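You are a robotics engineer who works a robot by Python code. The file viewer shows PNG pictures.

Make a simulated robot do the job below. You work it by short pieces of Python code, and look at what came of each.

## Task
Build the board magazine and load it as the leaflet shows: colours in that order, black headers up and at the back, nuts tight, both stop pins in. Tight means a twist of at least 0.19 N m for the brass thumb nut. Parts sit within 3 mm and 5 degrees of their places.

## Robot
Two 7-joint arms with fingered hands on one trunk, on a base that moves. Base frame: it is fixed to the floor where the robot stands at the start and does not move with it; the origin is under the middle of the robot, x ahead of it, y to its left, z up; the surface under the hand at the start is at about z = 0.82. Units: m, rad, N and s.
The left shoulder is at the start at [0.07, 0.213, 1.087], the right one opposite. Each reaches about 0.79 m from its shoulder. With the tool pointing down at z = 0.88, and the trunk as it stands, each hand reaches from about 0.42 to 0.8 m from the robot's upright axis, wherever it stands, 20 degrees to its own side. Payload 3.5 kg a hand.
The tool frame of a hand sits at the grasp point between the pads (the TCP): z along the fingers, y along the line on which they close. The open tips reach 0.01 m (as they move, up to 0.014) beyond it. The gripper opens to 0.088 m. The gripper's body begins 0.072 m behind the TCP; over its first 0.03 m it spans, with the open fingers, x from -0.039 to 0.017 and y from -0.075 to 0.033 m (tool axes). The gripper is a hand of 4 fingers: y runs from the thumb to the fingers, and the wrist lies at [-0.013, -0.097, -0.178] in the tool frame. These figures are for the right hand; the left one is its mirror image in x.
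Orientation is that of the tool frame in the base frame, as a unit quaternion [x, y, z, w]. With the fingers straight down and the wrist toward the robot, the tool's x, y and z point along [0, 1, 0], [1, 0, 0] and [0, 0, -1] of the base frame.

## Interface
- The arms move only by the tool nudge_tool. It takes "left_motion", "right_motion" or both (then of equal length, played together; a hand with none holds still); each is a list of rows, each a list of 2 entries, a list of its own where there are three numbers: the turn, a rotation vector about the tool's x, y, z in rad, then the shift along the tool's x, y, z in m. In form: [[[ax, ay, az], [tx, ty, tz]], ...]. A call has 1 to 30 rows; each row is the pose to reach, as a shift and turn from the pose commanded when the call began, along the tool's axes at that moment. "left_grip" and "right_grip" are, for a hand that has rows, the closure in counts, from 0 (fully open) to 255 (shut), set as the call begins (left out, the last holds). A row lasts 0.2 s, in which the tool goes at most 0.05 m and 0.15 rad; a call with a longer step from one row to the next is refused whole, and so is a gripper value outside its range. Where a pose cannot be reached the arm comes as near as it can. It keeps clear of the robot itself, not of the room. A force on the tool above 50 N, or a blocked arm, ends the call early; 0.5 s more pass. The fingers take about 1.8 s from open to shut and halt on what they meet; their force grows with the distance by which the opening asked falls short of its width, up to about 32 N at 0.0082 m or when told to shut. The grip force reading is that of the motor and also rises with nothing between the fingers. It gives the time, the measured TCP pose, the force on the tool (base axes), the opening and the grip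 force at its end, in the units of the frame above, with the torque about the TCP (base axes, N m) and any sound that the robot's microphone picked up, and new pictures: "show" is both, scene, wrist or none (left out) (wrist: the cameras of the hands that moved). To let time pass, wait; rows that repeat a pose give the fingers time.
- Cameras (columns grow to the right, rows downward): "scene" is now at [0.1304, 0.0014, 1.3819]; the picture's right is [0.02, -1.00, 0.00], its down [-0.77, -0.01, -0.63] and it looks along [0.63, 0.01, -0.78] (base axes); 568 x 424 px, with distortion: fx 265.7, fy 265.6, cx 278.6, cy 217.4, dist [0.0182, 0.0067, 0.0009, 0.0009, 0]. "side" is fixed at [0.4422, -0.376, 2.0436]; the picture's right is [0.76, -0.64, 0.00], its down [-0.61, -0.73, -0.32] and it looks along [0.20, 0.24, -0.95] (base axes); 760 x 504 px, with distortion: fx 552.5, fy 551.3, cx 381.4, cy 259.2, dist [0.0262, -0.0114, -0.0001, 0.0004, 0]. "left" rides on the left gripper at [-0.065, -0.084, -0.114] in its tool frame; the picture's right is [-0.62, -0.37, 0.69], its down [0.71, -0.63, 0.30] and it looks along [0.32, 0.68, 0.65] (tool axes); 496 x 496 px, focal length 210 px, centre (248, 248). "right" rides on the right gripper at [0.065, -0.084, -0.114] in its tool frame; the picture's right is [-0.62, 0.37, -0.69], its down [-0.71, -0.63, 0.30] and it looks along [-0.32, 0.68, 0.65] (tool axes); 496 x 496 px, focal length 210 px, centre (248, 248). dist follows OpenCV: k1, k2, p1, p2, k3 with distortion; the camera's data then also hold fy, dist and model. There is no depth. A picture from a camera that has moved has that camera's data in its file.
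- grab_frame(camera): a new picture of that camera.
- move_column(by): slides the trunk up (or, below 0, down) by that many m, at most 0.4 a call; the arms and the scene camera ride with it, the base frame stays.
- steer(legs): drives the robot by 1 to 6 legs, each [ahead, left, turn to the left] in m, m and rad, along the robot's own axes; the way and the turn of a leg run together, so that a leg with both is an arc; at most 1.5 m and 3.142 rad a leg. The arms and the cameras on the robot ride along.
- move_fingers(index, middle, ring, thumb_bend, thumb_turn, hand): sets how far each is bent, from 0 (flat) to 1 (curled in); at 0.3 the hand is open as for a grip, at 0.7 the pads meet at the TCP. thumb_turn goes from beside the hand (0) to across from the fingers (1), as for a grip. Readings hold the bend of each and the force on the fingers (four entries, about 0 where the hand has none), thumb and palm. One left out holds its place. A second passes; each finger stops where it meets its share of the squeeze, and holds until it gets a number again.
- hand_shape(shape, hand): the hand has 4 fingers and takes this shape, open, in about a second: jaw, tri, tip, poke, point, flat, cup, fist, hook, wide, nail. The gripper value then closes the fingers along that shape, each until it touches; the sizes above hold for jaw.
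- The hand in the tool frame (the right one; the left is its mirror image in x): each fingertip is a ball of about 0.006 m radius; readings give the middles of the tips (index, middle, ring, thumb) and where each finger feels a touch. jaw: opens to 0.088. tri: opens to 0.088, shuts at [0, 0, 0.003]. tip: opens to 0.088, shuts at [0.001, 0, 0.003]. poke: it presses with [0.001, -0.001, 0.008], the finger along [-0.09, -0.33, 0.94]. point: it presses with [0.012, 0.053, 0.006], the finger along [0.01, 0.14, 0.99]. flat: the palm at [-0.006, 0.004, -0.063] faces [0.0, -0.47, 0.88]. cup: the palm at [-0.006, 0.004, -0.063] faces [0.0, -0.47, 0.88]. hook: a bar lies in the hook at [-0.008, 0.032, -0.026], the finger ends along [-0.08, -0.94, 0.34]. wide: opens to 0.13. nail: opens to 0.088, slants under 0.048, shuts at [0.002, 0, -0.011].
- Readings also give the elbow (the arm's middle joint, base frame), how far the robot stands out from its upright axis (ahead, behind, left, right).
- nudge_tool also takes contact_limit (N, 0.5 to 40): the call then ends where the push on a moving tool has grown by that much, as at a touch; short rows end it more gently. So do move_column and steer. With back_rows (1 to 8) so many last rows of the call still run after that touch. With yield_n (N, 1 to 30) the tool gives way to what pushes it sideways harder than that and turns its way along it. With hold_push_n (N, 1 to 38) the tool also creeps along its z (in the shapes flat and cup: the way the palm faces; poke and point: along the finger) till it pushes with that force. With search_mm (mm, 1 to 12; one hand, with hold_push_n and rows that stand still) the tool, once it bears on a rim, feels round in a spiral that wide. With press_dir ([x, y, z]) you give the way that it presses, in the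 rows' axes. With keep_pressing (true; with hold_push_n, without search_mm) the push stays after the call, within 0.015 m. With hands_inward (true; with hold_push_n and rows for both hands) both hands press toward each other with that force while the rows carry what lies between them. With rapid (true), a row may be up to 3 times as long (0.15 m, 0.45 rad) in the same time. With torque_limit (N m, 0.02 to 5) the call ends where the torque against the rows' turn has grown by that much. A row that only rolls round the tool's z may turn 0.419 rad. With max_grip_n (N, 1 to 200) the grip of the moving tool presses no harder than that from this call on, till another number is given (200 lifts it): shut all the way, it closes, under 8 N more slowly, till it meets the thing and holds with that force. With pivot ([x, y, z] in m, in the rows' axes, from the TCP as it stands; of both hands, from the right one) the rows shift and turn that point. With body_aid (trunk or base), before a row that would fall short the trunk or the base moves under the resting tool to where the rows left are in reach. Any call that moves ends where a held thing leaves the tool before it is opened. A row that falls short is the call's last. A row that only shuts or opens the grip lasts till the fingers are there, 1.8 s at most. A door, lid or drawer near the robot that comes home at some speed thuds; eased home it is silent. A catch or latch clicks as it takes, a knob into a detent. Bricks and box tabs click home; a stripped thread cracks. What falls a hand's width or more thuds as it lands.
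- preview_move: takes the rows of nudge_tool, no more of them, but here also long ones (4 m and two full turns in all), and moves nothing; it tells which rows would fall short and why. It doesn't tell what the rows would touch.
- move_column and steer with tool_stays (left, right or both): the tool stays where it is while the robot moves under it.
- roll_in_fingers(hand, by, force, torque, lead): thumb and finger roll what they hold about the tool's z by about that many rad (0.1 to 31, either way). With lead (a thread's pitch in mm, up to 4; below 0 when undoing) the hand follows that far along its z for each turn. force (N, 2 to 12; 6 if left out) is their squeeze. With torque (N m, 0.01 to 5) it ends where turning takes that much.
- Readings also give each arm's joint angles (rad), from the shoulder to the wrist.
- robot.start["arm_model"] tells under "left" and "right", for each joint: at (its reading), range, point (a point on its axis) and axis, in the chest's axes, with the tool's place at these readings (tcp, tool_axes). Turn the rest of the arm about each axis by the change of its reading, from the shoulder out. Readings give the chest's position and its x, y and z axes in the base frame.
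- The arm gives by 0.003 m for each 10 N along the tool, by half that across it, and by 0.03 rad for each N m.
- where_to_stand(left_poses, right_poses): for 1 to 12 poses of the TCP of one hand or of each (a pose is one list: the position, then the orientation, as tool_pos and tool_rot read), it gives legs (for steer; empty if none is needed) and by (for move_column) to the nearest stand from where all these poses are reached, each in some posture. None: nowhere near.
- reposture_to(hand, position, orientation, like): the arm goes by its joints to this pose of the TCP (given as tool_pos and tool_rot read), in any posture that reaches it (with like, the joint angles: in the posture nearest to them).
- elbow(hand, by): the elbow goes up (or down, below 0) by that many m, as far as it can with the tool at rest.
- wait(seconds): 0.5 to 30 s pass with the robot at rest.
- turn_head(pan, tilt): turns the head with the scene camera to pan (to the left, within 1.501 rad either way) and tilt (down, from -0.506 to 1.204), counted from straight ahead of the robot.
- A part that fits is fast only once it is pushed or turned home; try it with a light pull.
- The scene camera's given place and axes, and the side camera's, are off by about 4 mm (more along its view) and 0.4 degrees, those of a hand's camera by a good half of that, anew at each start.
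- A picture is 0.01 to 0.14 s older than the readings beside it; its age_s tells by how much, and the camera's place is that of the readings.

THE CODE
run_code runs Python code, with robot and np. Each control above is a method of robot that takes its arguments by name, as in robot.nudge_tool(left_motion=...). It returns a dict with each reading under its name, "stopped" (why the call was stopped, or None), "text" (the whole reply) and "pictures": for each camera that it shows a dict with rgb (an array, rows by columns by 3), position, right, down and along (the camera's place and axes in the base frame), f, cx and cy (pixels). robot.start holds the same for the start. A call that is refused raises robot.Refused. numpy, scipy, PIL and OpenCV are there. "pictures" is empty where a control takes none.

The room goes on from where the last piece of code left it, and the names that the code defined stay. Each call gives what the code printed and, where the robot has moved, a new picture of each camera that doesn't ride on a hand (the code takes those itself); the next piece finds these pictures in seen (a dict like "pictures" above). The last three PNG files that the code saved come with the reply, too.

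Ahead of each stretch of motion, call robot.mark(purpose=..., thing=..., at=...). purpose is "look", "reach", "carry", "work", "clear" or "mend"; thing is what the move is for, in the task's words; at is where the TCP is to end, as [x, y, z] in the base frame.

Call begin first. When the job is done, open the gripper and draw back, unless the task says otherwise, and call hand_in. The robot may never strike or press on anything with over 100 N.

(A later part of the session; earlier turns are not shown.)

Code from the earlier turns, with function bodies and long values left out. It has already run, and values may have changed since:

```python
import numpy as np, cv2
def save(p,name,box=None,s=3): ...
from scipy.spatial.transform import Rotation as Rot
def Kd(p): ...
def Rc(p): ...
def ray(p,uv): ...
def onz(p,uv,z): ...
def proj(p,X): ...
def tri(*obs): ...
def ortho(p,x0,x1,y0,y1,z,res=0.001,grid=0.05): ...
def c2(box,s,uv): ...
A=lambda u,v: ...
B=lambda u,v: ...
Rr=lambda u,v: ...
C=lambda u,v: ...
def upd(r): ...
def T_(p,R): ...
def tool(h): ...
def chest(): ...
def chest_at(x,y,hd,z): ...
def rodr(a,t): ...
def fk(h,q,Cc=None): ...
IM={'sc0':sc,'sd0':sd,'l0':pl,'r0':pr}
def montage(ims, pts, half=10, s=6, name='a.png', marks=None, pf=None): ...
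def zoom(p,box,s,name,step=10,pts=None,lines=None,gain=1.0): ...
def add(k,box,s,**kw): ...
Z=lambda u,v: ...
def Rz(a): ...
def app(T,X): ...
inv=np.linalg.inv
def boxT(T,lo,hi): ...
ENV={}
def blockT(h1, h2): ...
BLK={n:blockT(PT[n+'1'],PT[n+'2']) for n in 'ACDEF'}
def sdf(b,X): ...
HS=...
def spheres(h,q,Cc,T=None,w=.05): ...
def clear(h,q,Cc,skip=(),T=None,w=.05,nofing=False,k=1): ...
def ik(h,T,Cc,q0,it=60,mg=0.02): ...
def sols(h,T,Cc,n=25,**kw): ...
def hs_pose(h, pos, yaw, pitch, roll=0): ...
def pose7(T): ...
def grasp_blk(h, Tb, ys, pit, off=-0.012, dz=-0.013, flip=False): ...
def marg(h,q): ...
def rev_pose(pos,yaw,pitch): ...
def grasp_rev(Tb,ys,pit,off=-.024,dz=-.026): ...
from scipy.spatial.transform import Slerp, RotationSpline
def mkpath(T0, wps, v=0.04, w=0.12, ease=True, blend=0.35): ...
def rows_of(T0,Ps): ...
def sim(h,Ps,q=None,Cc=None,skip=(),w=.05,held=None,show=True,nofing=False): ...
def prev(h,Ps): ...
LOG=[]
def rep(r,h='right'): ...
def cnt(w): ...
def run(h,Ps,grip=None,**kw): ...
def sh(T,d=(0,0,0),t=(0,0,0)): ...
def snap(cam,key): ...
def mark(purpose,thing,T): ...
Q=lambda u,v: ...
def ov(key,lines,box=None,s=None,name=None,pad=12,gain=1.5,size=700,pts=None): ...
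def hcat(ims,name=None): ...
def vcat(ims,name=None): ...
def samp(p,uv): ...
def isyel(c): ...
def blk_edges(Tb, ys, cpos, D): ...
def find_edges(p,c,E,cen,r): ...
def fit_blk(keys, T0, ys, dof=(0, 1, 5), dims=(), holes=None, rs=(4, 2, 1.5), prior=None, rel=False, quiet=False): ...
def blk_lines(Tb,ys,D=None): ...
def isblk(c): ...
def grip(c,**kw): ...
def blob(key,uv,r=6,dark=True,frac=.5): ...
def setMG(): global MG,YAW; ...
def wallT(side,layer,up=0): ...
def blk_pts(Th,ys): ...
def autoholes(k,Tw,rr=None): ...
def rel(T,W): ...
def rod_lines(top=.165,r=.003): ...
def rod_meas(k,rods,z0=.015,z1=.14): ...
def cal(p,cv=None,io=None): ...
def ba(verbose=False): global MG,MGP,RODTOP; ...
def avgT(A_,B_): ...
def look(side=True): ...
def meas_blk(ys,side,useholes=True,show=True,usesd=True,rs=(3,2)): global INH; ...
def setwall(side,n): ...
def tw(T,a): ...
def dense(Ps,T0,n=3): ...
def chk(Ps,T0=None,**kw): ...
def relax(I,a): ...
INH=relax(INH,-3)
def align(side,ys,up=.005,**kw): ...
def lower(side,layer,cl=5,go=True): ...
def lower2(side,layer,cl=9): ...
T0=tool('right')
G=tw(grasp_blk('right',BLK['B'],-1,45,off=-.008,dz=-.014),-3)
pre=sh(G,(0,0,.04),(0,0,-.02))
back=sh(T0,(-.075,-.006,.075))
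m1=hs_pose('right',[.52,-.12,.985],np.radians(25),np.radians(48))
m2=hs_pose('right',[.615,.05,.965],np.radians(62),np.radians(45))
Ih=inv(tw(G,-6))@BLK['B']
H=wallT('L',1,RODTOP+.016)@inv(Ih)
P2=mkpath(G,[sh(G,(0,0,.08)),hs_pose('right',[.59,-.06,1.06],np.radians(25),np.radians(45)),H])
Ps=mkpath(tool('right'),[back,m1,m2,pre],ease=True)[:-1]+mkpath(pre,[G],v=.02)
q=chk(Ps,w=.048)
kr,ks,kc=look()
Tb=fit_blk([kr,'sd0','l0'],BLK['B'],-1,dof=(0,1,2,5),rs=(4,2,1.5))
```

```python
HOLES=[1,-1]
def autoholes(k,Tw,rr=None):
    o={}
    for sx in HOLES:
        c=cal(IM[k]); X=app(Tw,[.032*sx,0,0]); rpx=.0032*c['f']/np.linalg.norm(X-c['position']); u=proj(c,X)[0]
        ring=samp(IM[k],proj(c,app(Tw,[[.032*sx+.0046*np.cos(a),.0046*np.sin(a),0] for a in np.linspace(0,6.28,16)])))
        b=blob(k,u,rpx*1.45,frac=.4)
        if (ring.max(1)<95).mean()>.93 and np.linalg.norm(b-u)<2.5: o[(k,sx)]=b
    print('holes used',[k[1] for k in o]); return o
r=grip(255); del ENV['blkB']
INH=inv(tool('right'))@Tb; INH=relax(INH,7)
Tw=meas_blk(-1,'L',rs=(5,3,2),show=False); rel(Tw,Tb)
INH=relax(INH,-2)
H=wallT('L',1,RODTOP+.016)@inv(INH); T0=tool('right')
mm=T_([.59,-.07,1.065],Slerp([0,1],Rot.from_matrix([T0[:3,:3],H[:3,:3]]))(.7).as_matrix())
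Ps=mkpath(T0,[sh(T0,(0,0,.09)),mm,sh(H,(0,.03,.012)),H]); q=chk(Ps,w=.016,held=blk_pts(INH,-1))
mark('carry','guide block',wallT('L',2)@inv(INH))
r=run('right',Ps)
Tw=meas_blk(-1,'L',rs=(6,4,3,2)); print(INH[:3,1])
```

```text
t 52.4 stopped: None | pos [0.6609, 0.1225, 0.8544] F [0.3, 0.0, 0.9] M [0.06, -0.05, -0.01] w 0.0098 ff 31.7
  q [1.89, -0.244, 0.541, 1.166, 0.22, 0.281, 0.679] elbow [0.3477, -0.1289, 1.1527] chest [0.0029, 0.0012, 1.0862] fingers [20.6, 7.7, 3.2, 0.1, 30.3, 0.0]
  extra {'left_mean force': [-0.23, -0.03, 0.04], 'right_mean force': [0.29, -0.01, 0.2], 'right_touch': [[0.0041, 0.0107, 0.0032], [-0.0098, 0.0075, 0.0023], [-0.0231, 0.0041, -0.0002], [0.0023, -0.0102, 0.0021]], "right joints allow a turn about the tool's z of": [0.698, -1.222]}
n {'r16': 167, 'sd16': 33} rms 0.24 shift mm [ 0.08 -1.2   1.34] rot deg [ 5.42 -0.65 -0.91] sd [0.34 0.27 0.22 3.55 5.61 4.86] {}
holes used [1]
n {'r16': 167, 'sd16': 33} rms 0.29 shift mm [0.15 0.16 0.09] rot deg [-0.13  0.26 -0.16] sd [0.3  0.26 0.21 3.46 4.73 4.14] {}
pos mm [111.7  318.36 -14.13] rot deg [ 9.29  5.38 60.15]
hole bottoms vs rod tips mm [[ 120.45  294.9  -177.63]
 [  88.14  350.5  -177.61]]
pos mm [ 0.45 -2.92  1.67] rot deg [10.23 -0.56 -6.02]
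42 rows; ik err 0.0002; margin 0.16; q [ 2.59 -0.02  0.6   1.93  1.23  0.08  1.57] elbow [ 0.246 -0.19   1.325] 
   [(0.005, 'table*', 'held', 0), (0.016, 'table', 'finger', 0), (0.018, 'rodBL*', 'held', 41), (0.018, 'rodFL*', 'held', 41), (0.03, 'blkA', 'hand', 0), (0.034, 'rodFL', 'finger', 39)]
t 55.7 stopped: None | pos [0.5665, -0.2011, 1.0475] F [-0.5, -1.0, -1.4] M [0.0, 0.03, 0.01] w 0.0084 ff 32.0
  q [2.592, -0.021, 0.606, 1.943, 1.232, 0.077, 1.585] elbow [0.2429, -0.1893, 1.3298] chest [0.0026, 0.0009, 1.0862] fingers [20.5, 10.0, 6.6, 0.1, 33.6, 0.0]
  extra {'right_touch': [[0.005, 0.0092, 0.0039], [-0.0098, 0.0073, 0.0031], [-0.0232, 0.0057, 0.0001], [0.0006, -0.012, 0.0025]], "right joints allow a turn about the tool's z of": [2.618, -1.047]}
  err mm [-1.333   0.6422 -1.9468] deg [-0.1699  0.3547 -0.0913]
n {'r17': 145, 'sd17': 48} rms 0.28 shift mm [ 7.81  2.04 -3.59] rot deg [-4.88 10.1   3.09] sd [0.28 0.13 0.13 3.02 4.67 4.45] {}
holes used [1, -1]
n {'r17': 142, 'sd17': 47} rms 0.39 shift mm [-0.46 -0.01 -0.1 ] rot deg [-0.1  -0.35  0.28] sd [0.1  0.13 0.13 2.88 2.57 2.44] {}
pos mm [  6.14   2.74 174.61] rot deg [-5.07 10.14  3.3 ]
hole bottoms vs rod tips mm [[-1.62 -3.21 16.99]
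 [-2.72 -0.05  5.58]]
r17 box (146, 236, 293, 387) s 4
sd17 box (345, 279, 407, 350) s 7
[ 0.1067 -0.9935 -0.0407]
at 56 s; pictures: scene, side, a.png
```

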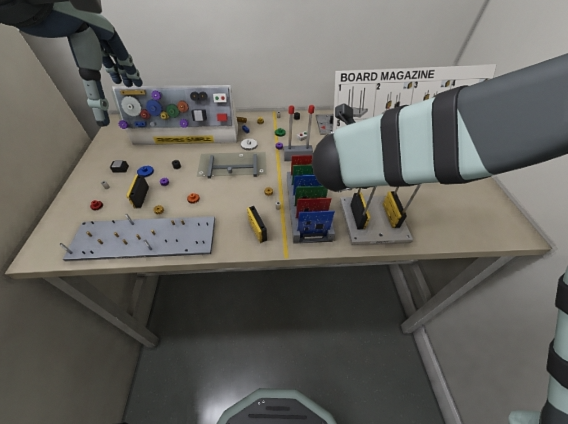

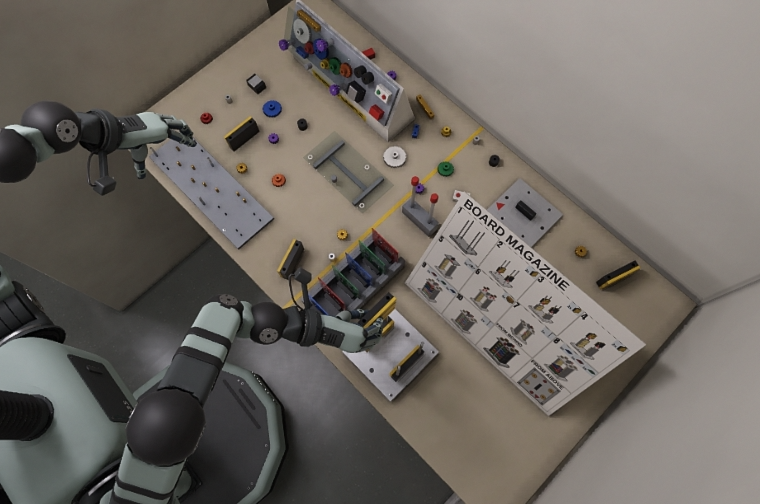

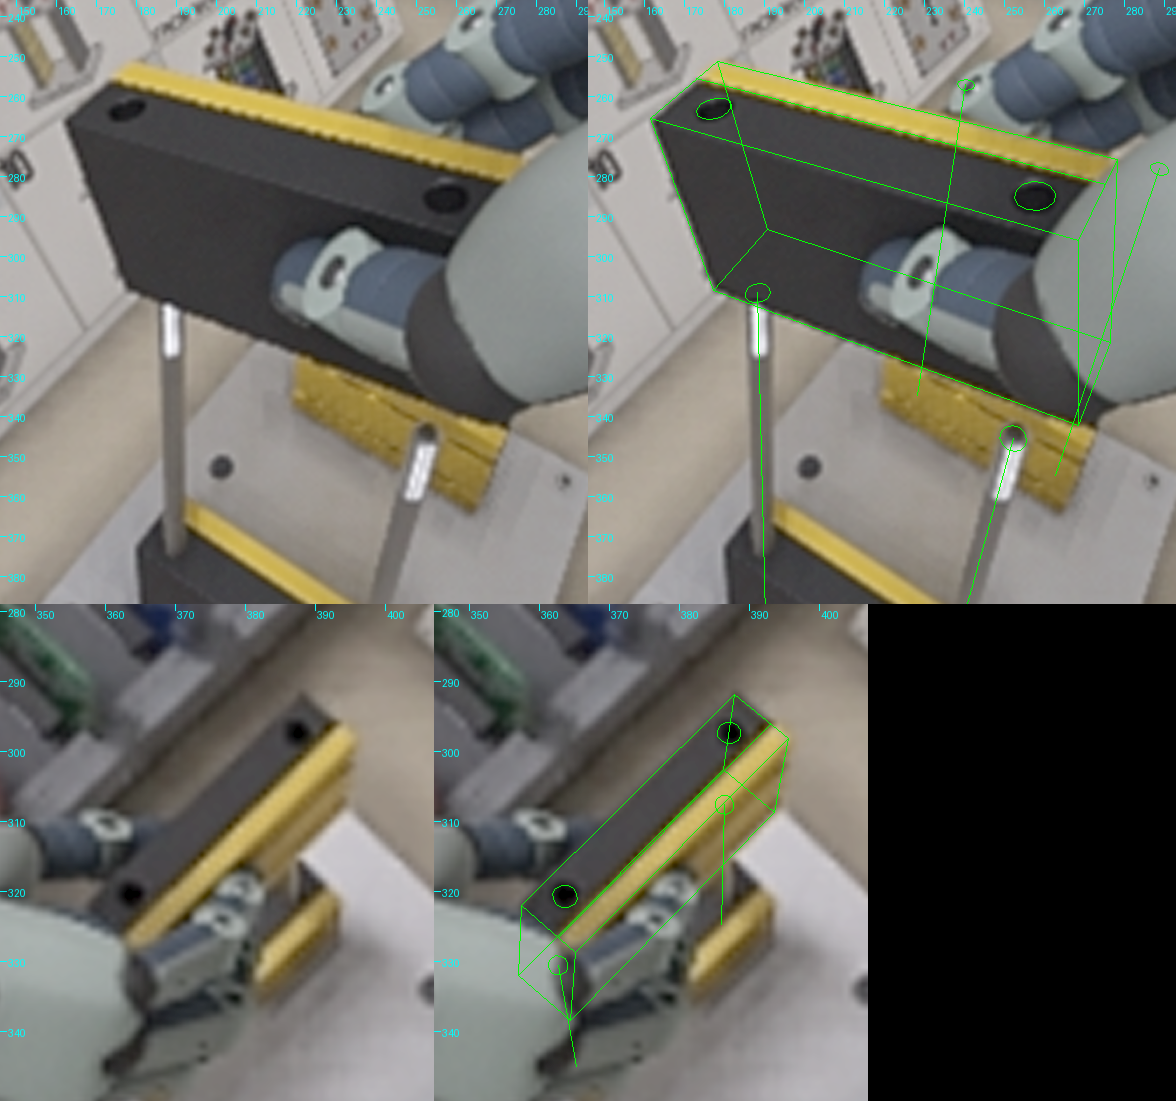

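```python
Tw=align('L',-1); print(INH[:3,1])
```

```text
t 57.9 stopped: None | pos [0.5627, -0.2031, 1.0401] F [0.3, 0.3, -0.9] M [0.01, 0.03, 0.0] w 0.0083 ff 32.2
  q [2.578, -0.075, 0.567, 2.028, 1.222, 0.171, 1.909] elbow [0.2476, -0.1733, 1.3213] chest [0.0027, 0.0007, 1.0866] fingers [18.6, 8.7, 7.6, 0.0, 32.6, 0.1]
  extra {'right_touch': [[0.0051, 0.0078, 0.0024], [-0.0099, 0.007, 0.0032], [-0.0238, 0.0074, -0.0008], [-0.0021, -0.0119, 0.0021]], "right joints allow a turn about the tool's z of": [2.269, -1.222]}
  err mm [ 0.4952 -0.761   0.8339] deg [ 0.0782 -0.1644  0.2254]
n {'r18': 153, 'sd18': 47} rms 0.33 shift mm [ 0.29  1.79 -0.6 ] rot deg [-2.9   0.83  0.38] sd [0.29 0.14 0.15 2.62 5.07 4.17] {}
holes used [1, -1]
n {'r18': 154, 'sd18': 47} rms 0.44 shift mm [-0.8   0.05 -0.07] rot deg [-0.34 -0.79  0.67] sd [0.09 0.12 0.13 2.39 2.45 2.01] {}
pos mm [ -0.14   1.07 169.48] rot deg [-3.17 -0.12  1.3 ]
hole bottoms vs rod tips mm [[-0.   -2.21  5.25]
 [-0.02 -0.75  5.34]]
r18 box (145, 238, 293, 386) s 4
sd18 box (343, 282, 406, 350) s 7
[ 0.0501 -0.9985 -0.0232]
at 58 s; pictures: scene, side, a.png
```

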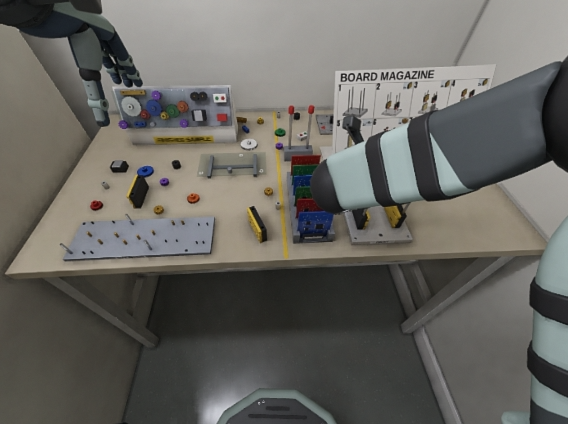

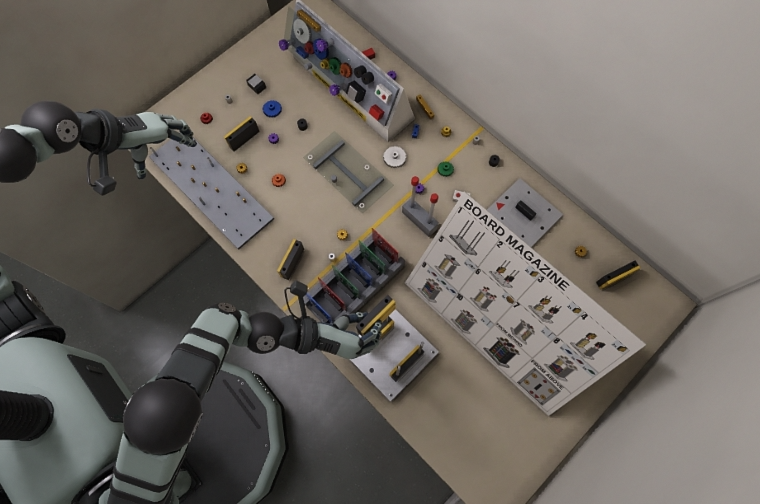

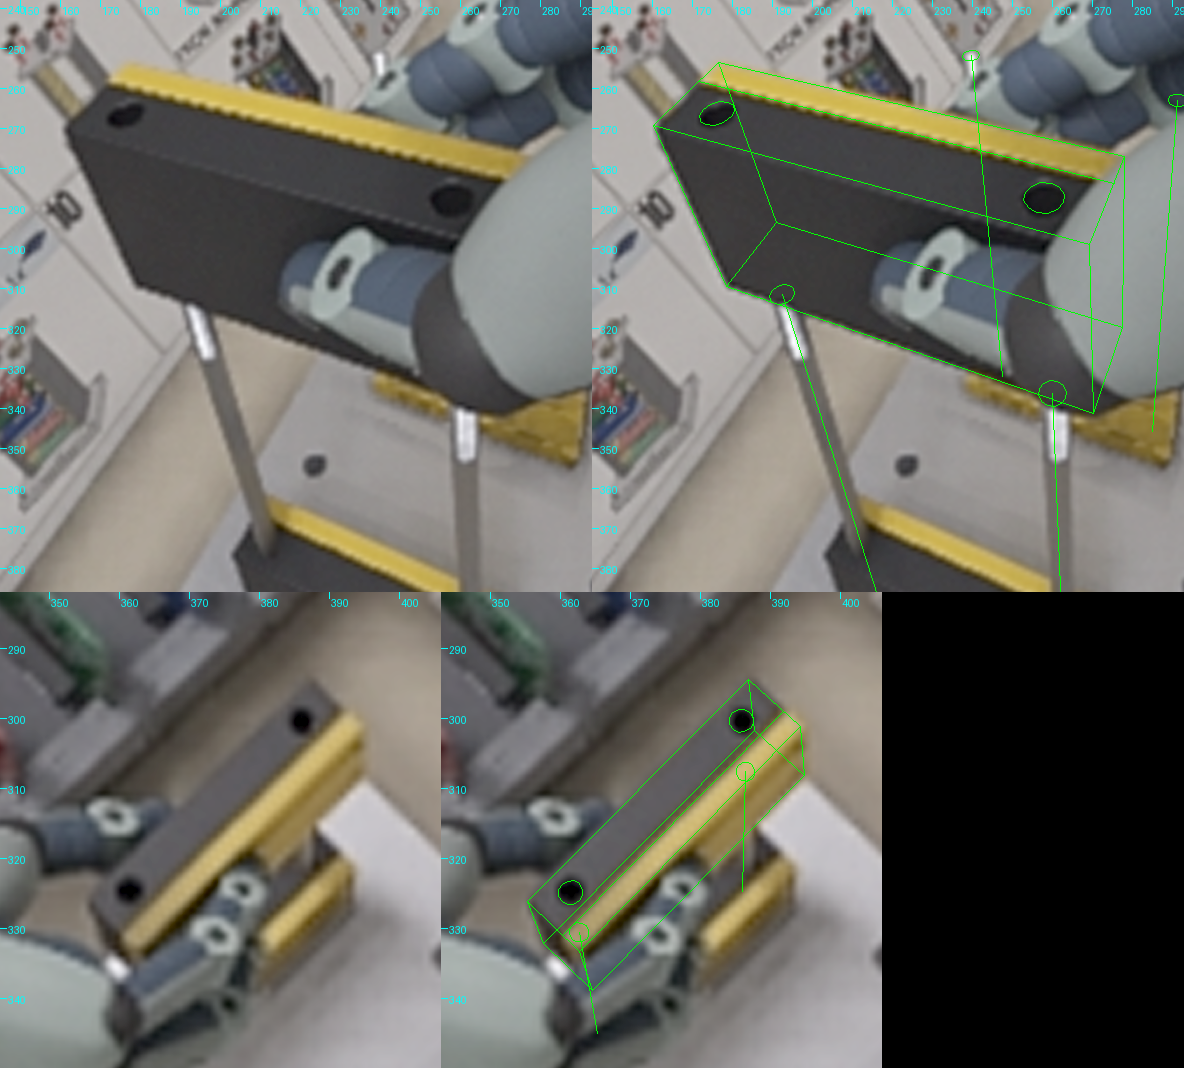

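```python
def lower(side,layer,cl=7,go=True):
    H=wallT(side,1,RODTOP+.0035)@inv(INH); Hs=wallT(side,layer,-.003)@inv(INH); D=H[2,3]-Hs[2,3]
    Ps=[H,H]+[sh(H,(0,0,-z)) for z in(.003,.006,.010)]+[sh(H,(0,0,-z)) for z in np.linspace(.01,D-.009,max(2,int(D/.02)))[1:]]+[sh(Hs,(0,0,z)) for z in(.006,.003,0)]
    sim('right',Ps,w=.016,skip=('stack'+side,))
    if go:
        r=run('right',Ps,contact_limit=cl); rel(tool('right')@INH,wallT(side,layer)); return r
r=lower('L',2)
kr,ks,kc=look(); ov(kr,blk_lines(wallT('L',2),-1)+rod_lines(RODTOP),box=(130,200,320,400),name='a.png')
```

```text
13 rows; ik err 0.0002; margin 0.22; q [ 2.23 -0.18  0.46  1.97  1.23  0.34  2.19] elbow [ 0.314 -0.147  1.242] 
   [(0.001, 'rodFL', 'finger', 6), (0.033, 'rodBL', 'finger', 5), (0.036, 'brd1', 'hand', 12), (0.051, 'rodFR', 'finger', 7), (0.053, 'base', 'finger', 12), (0.058, 'stackR', 'finger', 10)]
t 63.9 stopped: None | pos [0.5632, -0.2026, 0.9167] F [0.7, -1.3, 4.0] M [-0.02, 0.03, 0.06] w 0.0084 ff 32.2
  q [2.232, -0.19, 0.461, 1.977, 1.239, 0.335, 2.213] elbow [0.313, -0.1462, 1.2464] chest [0.0027, 0.0012, 1.0869] fingers [23.7, 9.5, 7.0, 0.0, 31.0, 0.0]
  extra {'right_touch': [[0.0047, 0.0074, 0.0032], [-0.01, 0.0075, 0.0025], [-0.0229, 0.0061, 0.0], [-0.0012, -0.0114, 0.0017]], "right joints allow a turn about the tool's z of": [2.269, -0.524]}
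  err mm [0.5269 0.5905 1.4184] deg [-0.2637 -0.3185 -0.0546]
pos mm [ 0.51  0.6  -1.55] rot deg [-0.29 -0.3  -0.05]
r19 box (130, 200, 320, 400) s 3
at 64 s; pictures: scene, side, a.png
```

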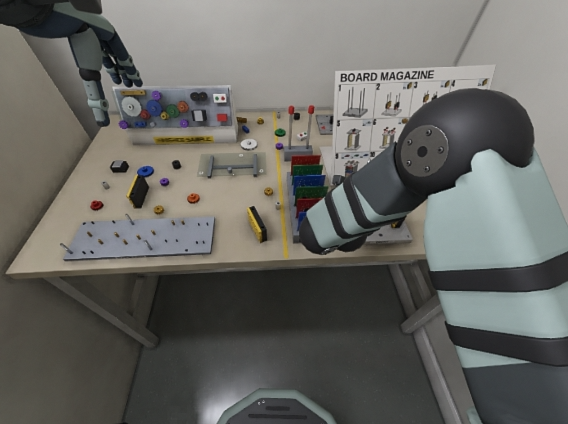

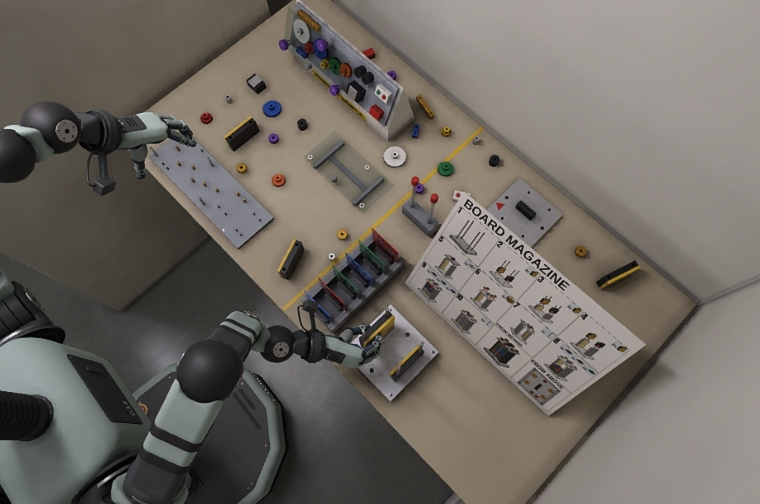

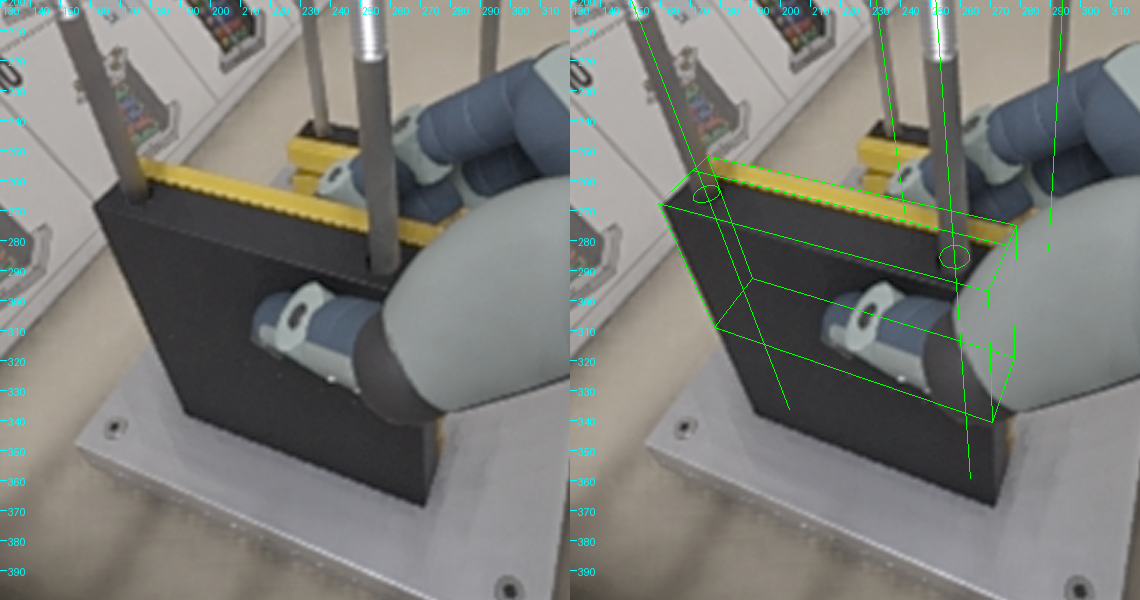

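```python
setwall('L',2)
T0=tool('right')
G=tw(grasp_rev(BLK['A'],1,53,off=-.011,dz=-.026),-3)
pre=sh(G,(0,0,.035),(0,0,-.03)); back=sh(T0,(-.075,-.006,.06))
def down_pose(pos,yaw,pitch=0):
    # thumb toward the robot at yaw 0; pitch tips the fingers forward
    R=Rz(yaw)@Rot.from_rotvec([0,-pitch,0]).as_matrix()@np.array([[0,1,0],[1,0,0],[0,0,-1.]]); return T_(pos,R)
m1=down_pose([.49,-.10,1.01],np.radians(5),np.radians(15))
m2=T_([.49,.025,.96],pre[:3,:3])
Ps=mkpath(T0,[back,m1,m2,pre,G],w=.14); q=chk(Ps,w=.048); prev('right',Ps)
Ih=inv(tw(G,-6))@BLK['A']; H=wallT('R',1,RODTOP+.016)@inv(Ih)
P2=mkpath(G,[sh(G,(-.01,0,.14)),sh(H,(-.02,.17,.02)),sh(H,(0,.03,.015)),H]); q=chk(P2,G,q=q,w=.016,skip=('blkA',),held=blk_pts(Ih,1))
q=chk(mkpath(H,[wallT('R',2)@inv(Ih)],v=.02),H,q=q,w=.016)
```

```text
99 rows; ik err 0.0002; margin 0.09; q [ 1.91  0.28  0.64  1.76 -0.31  0.05 -2.5 ] elbow [ 0.349 -0.278  1.163] 
   [(0.009, 'brd1', 'hand', 98), (0.011, 'stackL', 'finger', 0), (0.011, 'table', 'finger', 98), (0.012, 'blkA', 'finger', 93), (0.014, 'rodFL', 'finger', 3), (0.023, 'rack', 'hand', 98)]
right hand would fall short: row 26 (row 26: joint 5, 7 at its end (1 is at the shoulder); short by 0.017 m and 4.869 rad; another posture of the arm reaches the last pose; with body_aid the robot looks for a place from which the rows are in reach)
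42 rows; ik err 0.0002; margin 0.26; q [ 2.71  0.94  0.27  1.71  0.05 -0.61 -2.55] elbow [ 0.171 -0.446  1.239] 
   [(0.007, 'table*', 'held', 0), (0.009, 'brd1', 'hand', 0), (0.017, 'table', 'finger', 0), (0.018, 'rodBR*', 'held', 41), (0.018, 'rodFR*', 'held', 41), (0.028, 'rack', 'hand', 0)]
27 rows; ik err 0.0001; margin 0.26; q [ 2.36  0.99  0.26  1.73 -0.13 -0.42 -2.72] elbow [ 0.208 -0.454  1.188] 
   [(0.004, 'rodFR', 'finger', 10), (0.009, 'stackR', 'finger', 26), (0.024, 'rodBR', 'finger', 10), (0.041, 'stackL', 'finger', 26), (0.049, 'rodFL', 'finger', 13), (0.07, 'rodBL', 'finger', 9)]
at 64 s; pictures: scene, side
```

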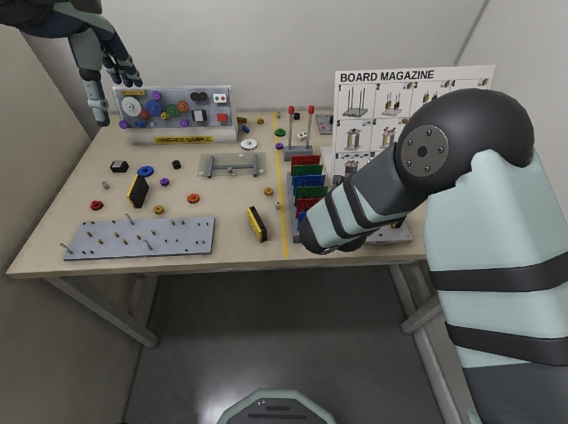

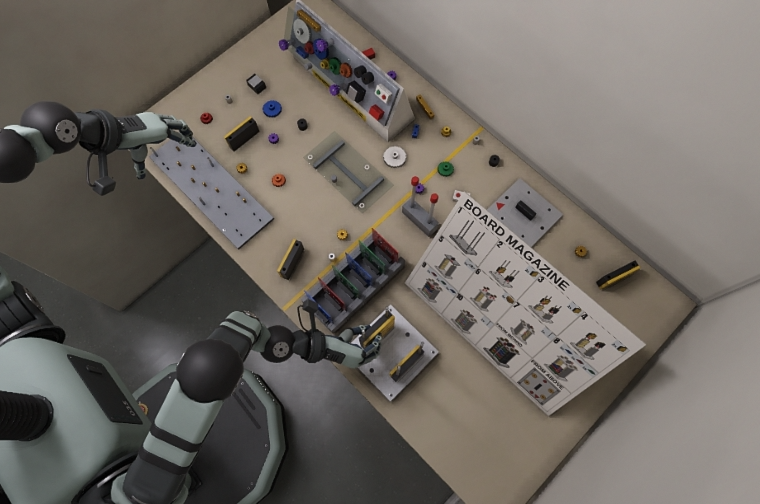

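```python
def rows_of(T0,Ps):
    o=[]; last=np.zeros(3)
    for T in Ps:
        D=inv(T0)@T; rv=Rot.from_matrix(D[:3,:3]).as_rotvec(); n=np.linalg.norm(rv)
        if n>1e-6:
            alt=rv*(1-2*np.pi/n)
            if np.linalg.norm(alt-last)<np.linalg.norm(rv-last): rv=alt
        last=rv; o.append([[float(x) for x in rv],[float(x) for x in D[:3,3]]])
    return o
prev('right',Ps)
def sph_lines(key,S):
    c=cal(IM[key]); o=[]
    for s in S:
        v=s[:3]-c['position']; a=np.cross(v,[.3,.2,1]);a/=np.linalg.norm(a);b=np.cross(v,a);b/=np.linalg.norm(b)
        o.append([s[:3]+s[3]*(a*np.cos(t)+b*np.sin(t)) for t in np.linspace(0,6.283,25)])
    return o
def logq(key):
    return min(LOG,key=lambda l:np.abs(l[1]-IM[key]['tool']).sum())
o=[]
for key,w_,bx in(('sd4',.016,(220,315,440,420)),('sd9',.047,(380,420,540,504)),('sc1',.052,(470,170,568,250)),('sc3',.016,(450,190,568,275))):
    q_,T,Cc=logq(key); S,N=spheres('right',q_,Cc,T,w_); o.append(ov(key,sph_lines(key,S[9:]),box=bx,size=720,gain=1.2))
vcat(o,'a.png')
```

```text
every row is in reach
sd4 box (220, 315, 440, 420) s 3
sd9 box (380, 420, 540, 504) s 4
sc1 box (470, 170, 568, 250) s 7
sc3 box (450, 190, 568, 275) s 6
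at 64 s; pictures: scene, side, a.png
```

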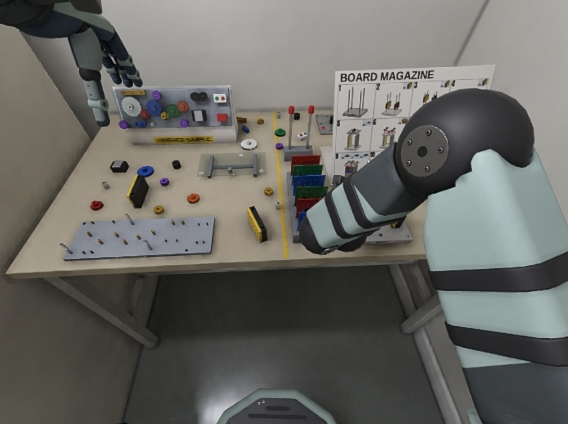

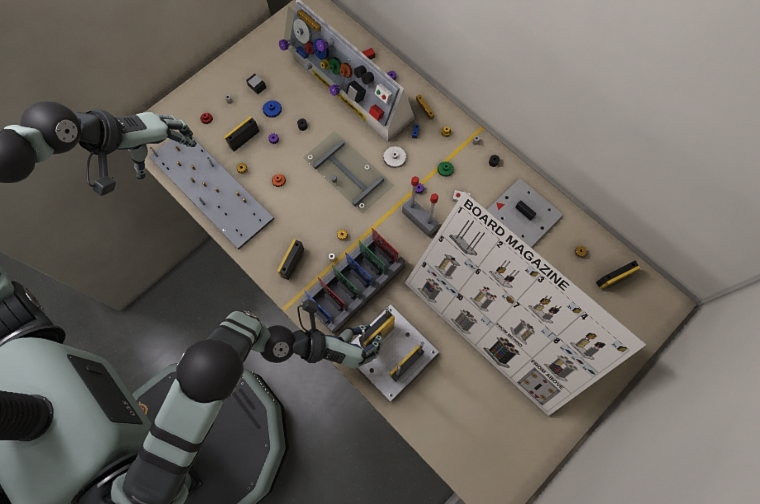

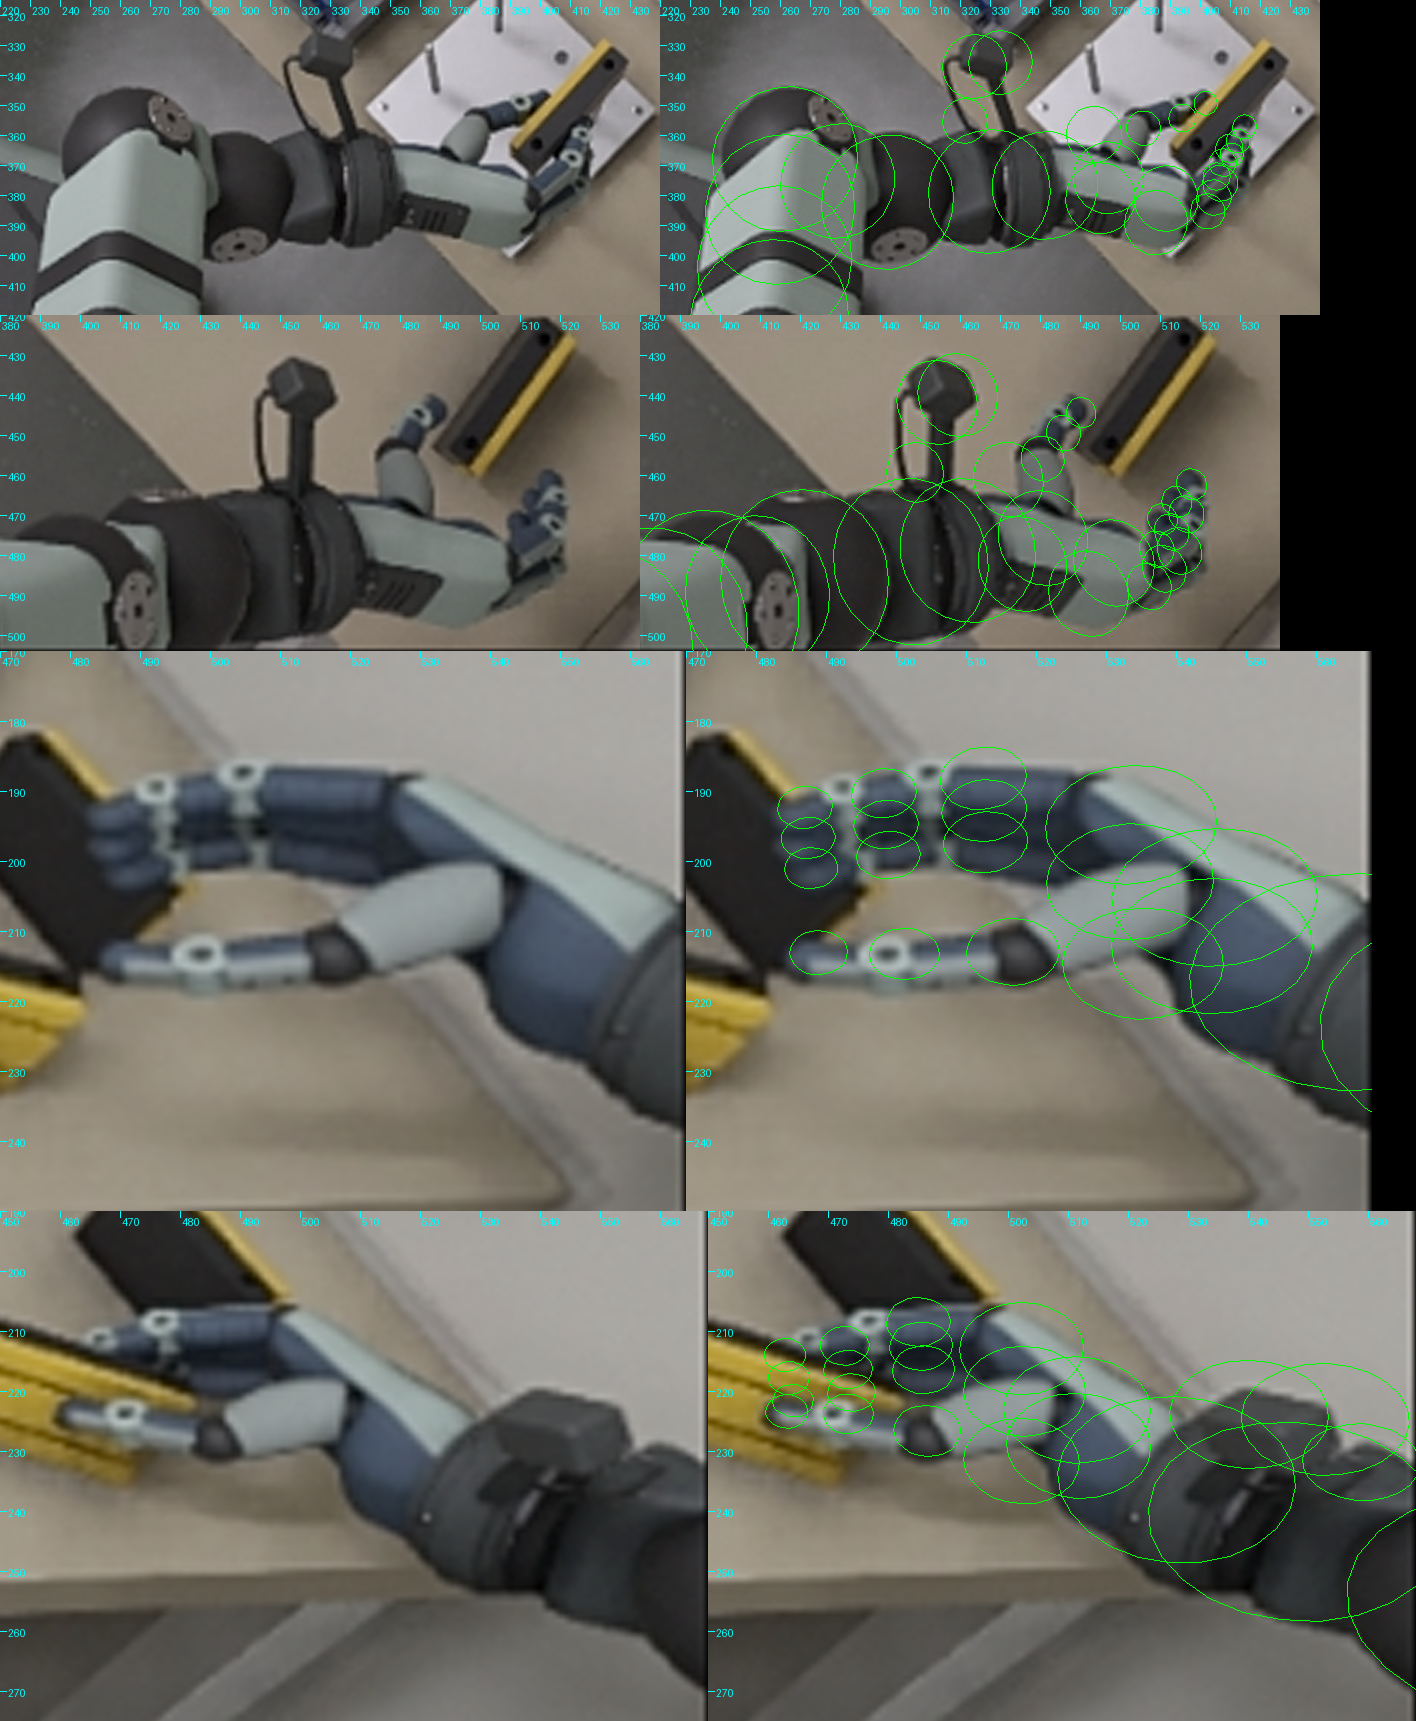

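```python
HS[6]=[.002,-.025,-.06,.014]; HS[1]=[-.012,-.048,-.112,.033]; HS[7]=[.068,-.089,-.119,.016]; HS[8]=[.07,-.094,-.128,.016]
for pit in(45,49,53):
    G=tw(grasp_rev(BLK['A'],1,pit,off=-.011,dz=-.026),-3); print(pit,clear('right',ik('right',G,chest(),[1.91,.28,.64,1.76,-.31,.05,-2.5])[0],chest(),('blkA',),G,.048,k=4))
    Ih=inv(tw(G,-6))@BLK['A']; H=wallT('R',2)@inv(Ih); q=ik('right',H,chest(),[2.36,.99,.26,1.73,-.13,-.42,-2.72])[0]
    print('   ',clear('right',q,chest(),(),H,.016,nofing=True,k=3))
```

```text
45 [(0.0, 'brd1', 'hand'), (0.011, 'table', 'finger'), (0.034, 'brd2', 'hand'), (0.034, 'rack', 'finger')]
    [(0.002, 'rodFR', 'hand'), (0.054, 'stackR', 'hand'), (0.058, 'rodFL', 'hand')]
49 [(0.002, 'brd1', 'hand'), (0.011, 'table', 'finger'), (0.033, 'rack', 'finger'), (0.038, 'brd2', 'hand')]
    [(0.005, 'rodFR', 'hand'), (0.052, 'stackR', 'hand'), (0.057, 'stackL', 'hand')]
53 [(0.005, 'brd1', 'hand'), (0.011, 'table', 'finger'), (0.031, 'rack', 'finger'), (0.043, 'brd2', 'hand')]
    [(0.008, 'rodFR', 'hand'), (0.05, 'stackR', 'hand'), (0.057, 'stackL', 'hand')]
at 64 s; pictures: none, as the robot has not moved
```

```python
for pit,off,dz in((56,-.008,-.024),(60,-.008,-.025),(60,-.012,-.025),(63,-.008,-.025),(60,-.004,-.025),(66,-.006,-.025)):
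  for a in(-3,5):
    G=tw(grasp_rev(BLK['A'],1,pit,off=off,dz=dz),a); print(pit,off,a,clear('right',ik('right',G,chest(),[1.91,.28,.64,1.76,-.31,.05,-2.5])[0],chest(),('blkA',),G,.048,k=3))
    Ih=inv(tw(G,-6-a-3))@BLK['A']; H=wallT('R',2)@inv(Ih); q,e=ik('right',H,chest(),[2.36,.99,.26,1.73,-.13,-.42,-2.72])
    print('   ',clear('right',q,chest(),(),H,.016,nofing=True,k=1),q.round(2),round(e,4))
```

```text
56 -0.008 -3 [(0.006, 'brd1', 'hand'), (0.013, 'table', 'finger'), (0.031, 'rack', 'cam')]
    (0.008, 'rodFR', 'hand') [ 2.36  1.01  0.26  1.74 -0.16 -0.39 -2.76] 0.0
56 -0.008 5 [(0.007, 'brd1', 'hand'), (0.016, 'table', 'finger'), (0.03, 'rack', 'finger')]
    (0.008, 'rodFR', 'hand') [ 2.36  1.01  0.26  1.74 -0.16 -0.39 -2.76] 0.0
60 -0.008 -3 [(0.009, 'brd1', 'hand'), (0.012, 'table', 'finger'), (0.03, 'rack', 'finger')]
    (0.012, 'rodFR', 'hand') [ 2.34  1.04  0.26  1.76 -0.21 -0.34 -2.82] 0.0
60 -0.008 5 [(0.01, 'table', 'cam'), (0.011, 'brd1', 'hand'), (0.026, 'rack', 'hand')]
    (0.012, 'rodFR', 'hand') [ 2.34  1.04  0.26  1.76 -0.21 -0.34 -2.82] 0.0
60 -0.012 -3 [(0.012, 'brd1', 'hand'), (0.012, 'table', 'finger'), (0.029, 'rack', 'finger')]
    (0.015, 'rodFR', 'hand') [ 2.36  1.05  0.25  1.78 -0.2  -0.34 -2.83] 0.0
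60 -0.012 5 [(0.012, 'table', 'cam'), (0.014, 'brd1', 'hand'), (0.027, 'rack', 'finger')]
    (0.015, 'rodFR', 'hand') [ 2.36  1.05  0.25  1.78 -0.2  -0.34 -2.83] 0.0
63 -0.008 -3 [(0.008, 'table', 'cam'), (0.012, 'brd1', 'hand'), (0.027, 'rack', 'hand')]
    (0.014, 'rodFR', 'hand') [ 2.33  1.07  0.26  1.78 -0.25 -0.31 -2.87] 0.0001
63 -0.008 5 [(0.004, 'table', 'cam'), (0.013, 'brd1', 'hand'), (0.023, 'rack', 'hand')]
    (0.014, 'rodFR', 'hand') [ 2.33  1.07  0.26  1.78 -0.25 -0.31 -2.87] 0.0001
60 -0.004 -3 [(0.007, 'brd1', 'hand'), (0.012, 'table', 'finger'), (0.028, 'rack', 'cam')]
    (0.008, 'rodFR', 'hand') [ 2.32  1.03  0.27  1.75 -0.22 -0.34 -2.81] 0.0
60 -0.004 5 [(0.008, 'brd1', 'hand'), (0.008, 'table', 'cam'), (0.025, 'rack', 'hand')]
    (0.008, 'rodFR', 'hand') [ 2.32  1.03  0.27  1.75 -0.22 -0.34 -2.81] 0.0
66 -0.006 -3 [(0.001, 'table', 'cam'), (0.013, 'brd1', 'hand'), (0.023, 'rack', 'hand')]
    (0.015, 'rodFR', 'hand') [ 2.3   1.08  0.26  1.78 -0.3  -0.29 -2.92] 0.0
66 -0.006 5 [(-0.001, 'table', 'cam'), (0.014, 'brd1', 'hand'), (0.019, 'rack', 'hand')]
    (0.015, 'rodFR', 'hand') [ 2.3   1.08  0.26  1.78 -0.3  -0.29 -2.92] 0.0
at 64 s; pictures: none, as the robot has not moved
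```

```python
G=tw(grasp_rev(BLK['A'],1,59,off=-.012,dz=-.025),0)
pre=sh(G,(0,0,.008),(0,0,-.04))
m1=down_pose([.485,-.10,1.01],np.radians(5),np.radians(15))
m2=T_([.475,.03,.94],pre[:3,:3])
Ps=mkpath(T0,[back,m1,m2,pre],w=.14); q=chk(Ps,w=.048); prev('right',Ps); q=chk(mkpath(pre,[G]),pre,q=q,w=.048)
mark('clear','guide block',back)
grip(cnt(.048))
Ps=mkpath(tool('right'),[back,m1,m2,pre],w=.14)
mark('reach','guide block',G)
r=run('right',Ps)
kr,ks,kc=look()
Ta=fit_blk([kr,'sd0','l0'],BLK['A'],1,dof=(0,1,2,5),rs=(4,2,1.5)); print(app(inv(Ta),tool('right')[:3,3]))
ov(kr,blk_lines(Ta,1),pad=20,name='a.png'); zoom(IM[kr],(0,0,496,496),2,'b.png',50)
```

```text
93 rows; ik err 0.0002; margin 0.08; q [ 1.95  0.42  0.65  1.99 -0.38  0.2  -2.65] elbow [ 0.335 -0.317  1.168] 
   [(0.011, 'stackL', 'finger', 0), (0.014, 'blkA', 'finger', 92), (0.014, 'rodFL', 'finger', 3), (0.029, 'brd1', 'finger', 77), (0.036, 'rack', 'finger', 92), (0.042, 'rodBL', 'finger', 0)]
every row is in reach
9 rows; ik err 0.0001; margin 0.35; q [ 1.84  0.34  0.66  1.8  -0.4   0.14 -2.63] elbow [ 0.35  -0.294  1.141] 
   [(0.012, 'brd1', 'hand', 8), (0.013, 'blkA', 'finger', 0), (0.013, 'table', 'finger', 8), (0.028, 'rack', 'finger', 6), (0.049, 'brd2', 'finger', 8)]
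t 66.5 stopped: None | pos [0.5633, -0.203, 0.9164] F [0.0, 1.1, -0.3] M [0.03, -0.01, 0.0] w 0.0461 ff 0.0
  q [2.234, -0.19, 0.461, 1.981, 1.239, 0.335, 2.215] elbow [0.3112, -0.1475, 1.2428] chest [0.0032, 0.0005, 1.0873] fingers [0.0, 0.1, 0.0, 0.1, 0.0, 0.1]
  extra {'left_mean force': [-0.02, -0.04, -0.05], 'right_mean force': [-0.16, -0.16, 0.16], "right joints allow a turn about the tool's z of": [2.269, -0.349]}
t 70.1 stopped: None | pos [0.4838, -0.0875, 1.0015] F [0.6, -0.2, 0.1] M [0.04, 0.02, 0.02] w 0.0462 ff 0.0
  q [2.697, 0.318, 0.733, 2.325, 0.688, 0.421, -0.049] elbow [0.213, -0.2878, 1.337] chest [0.0029, 0.0002, 1.087] fingers [0.1, 0.1, 0.0, 0.0, 0.0, 0.0]
  extra {"right joints allow a turn about the tool's z of": [1.745, -3.142]}
t 73.5 stopped: None | pos [0.4932, 0.0419, 0.8741] F [0.5, 0.0, 0.6] M [-0.01, -0.02, -0.02] w 0.0462 ff 0.1
  q [1.972, 0.398, 0.609, 1.998, -0.414, 0.216, -2.639] elbow [0.337, -0.3121, 1.1745] chest [0.0034, 0.0003, 1.089] fingers [0.1, 0.0, 0.0, 0.1, 0.0, 0.1]
  extra {"right joints allow a turn about the tool's z of": [2.443, -1.396]}
  err mm [-1.4717 -0.1842  0.1263] deg [0.0482 0.0905 0.0152]
n {'r20': 45, 'sd0': 36, 'l0': 87} rms 0.49 shift mm [ 3.3  -1.05 -2.45] rot deg [ 0.   0.  -0.8] sd [0.23 0.1  0.15 2.61] {}
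[-0.0511  0.0038  0.0062]
r20 box (142, 233, 251, 358) s 5
at 73 s; pictures: scene, side, a.png, b.png
```

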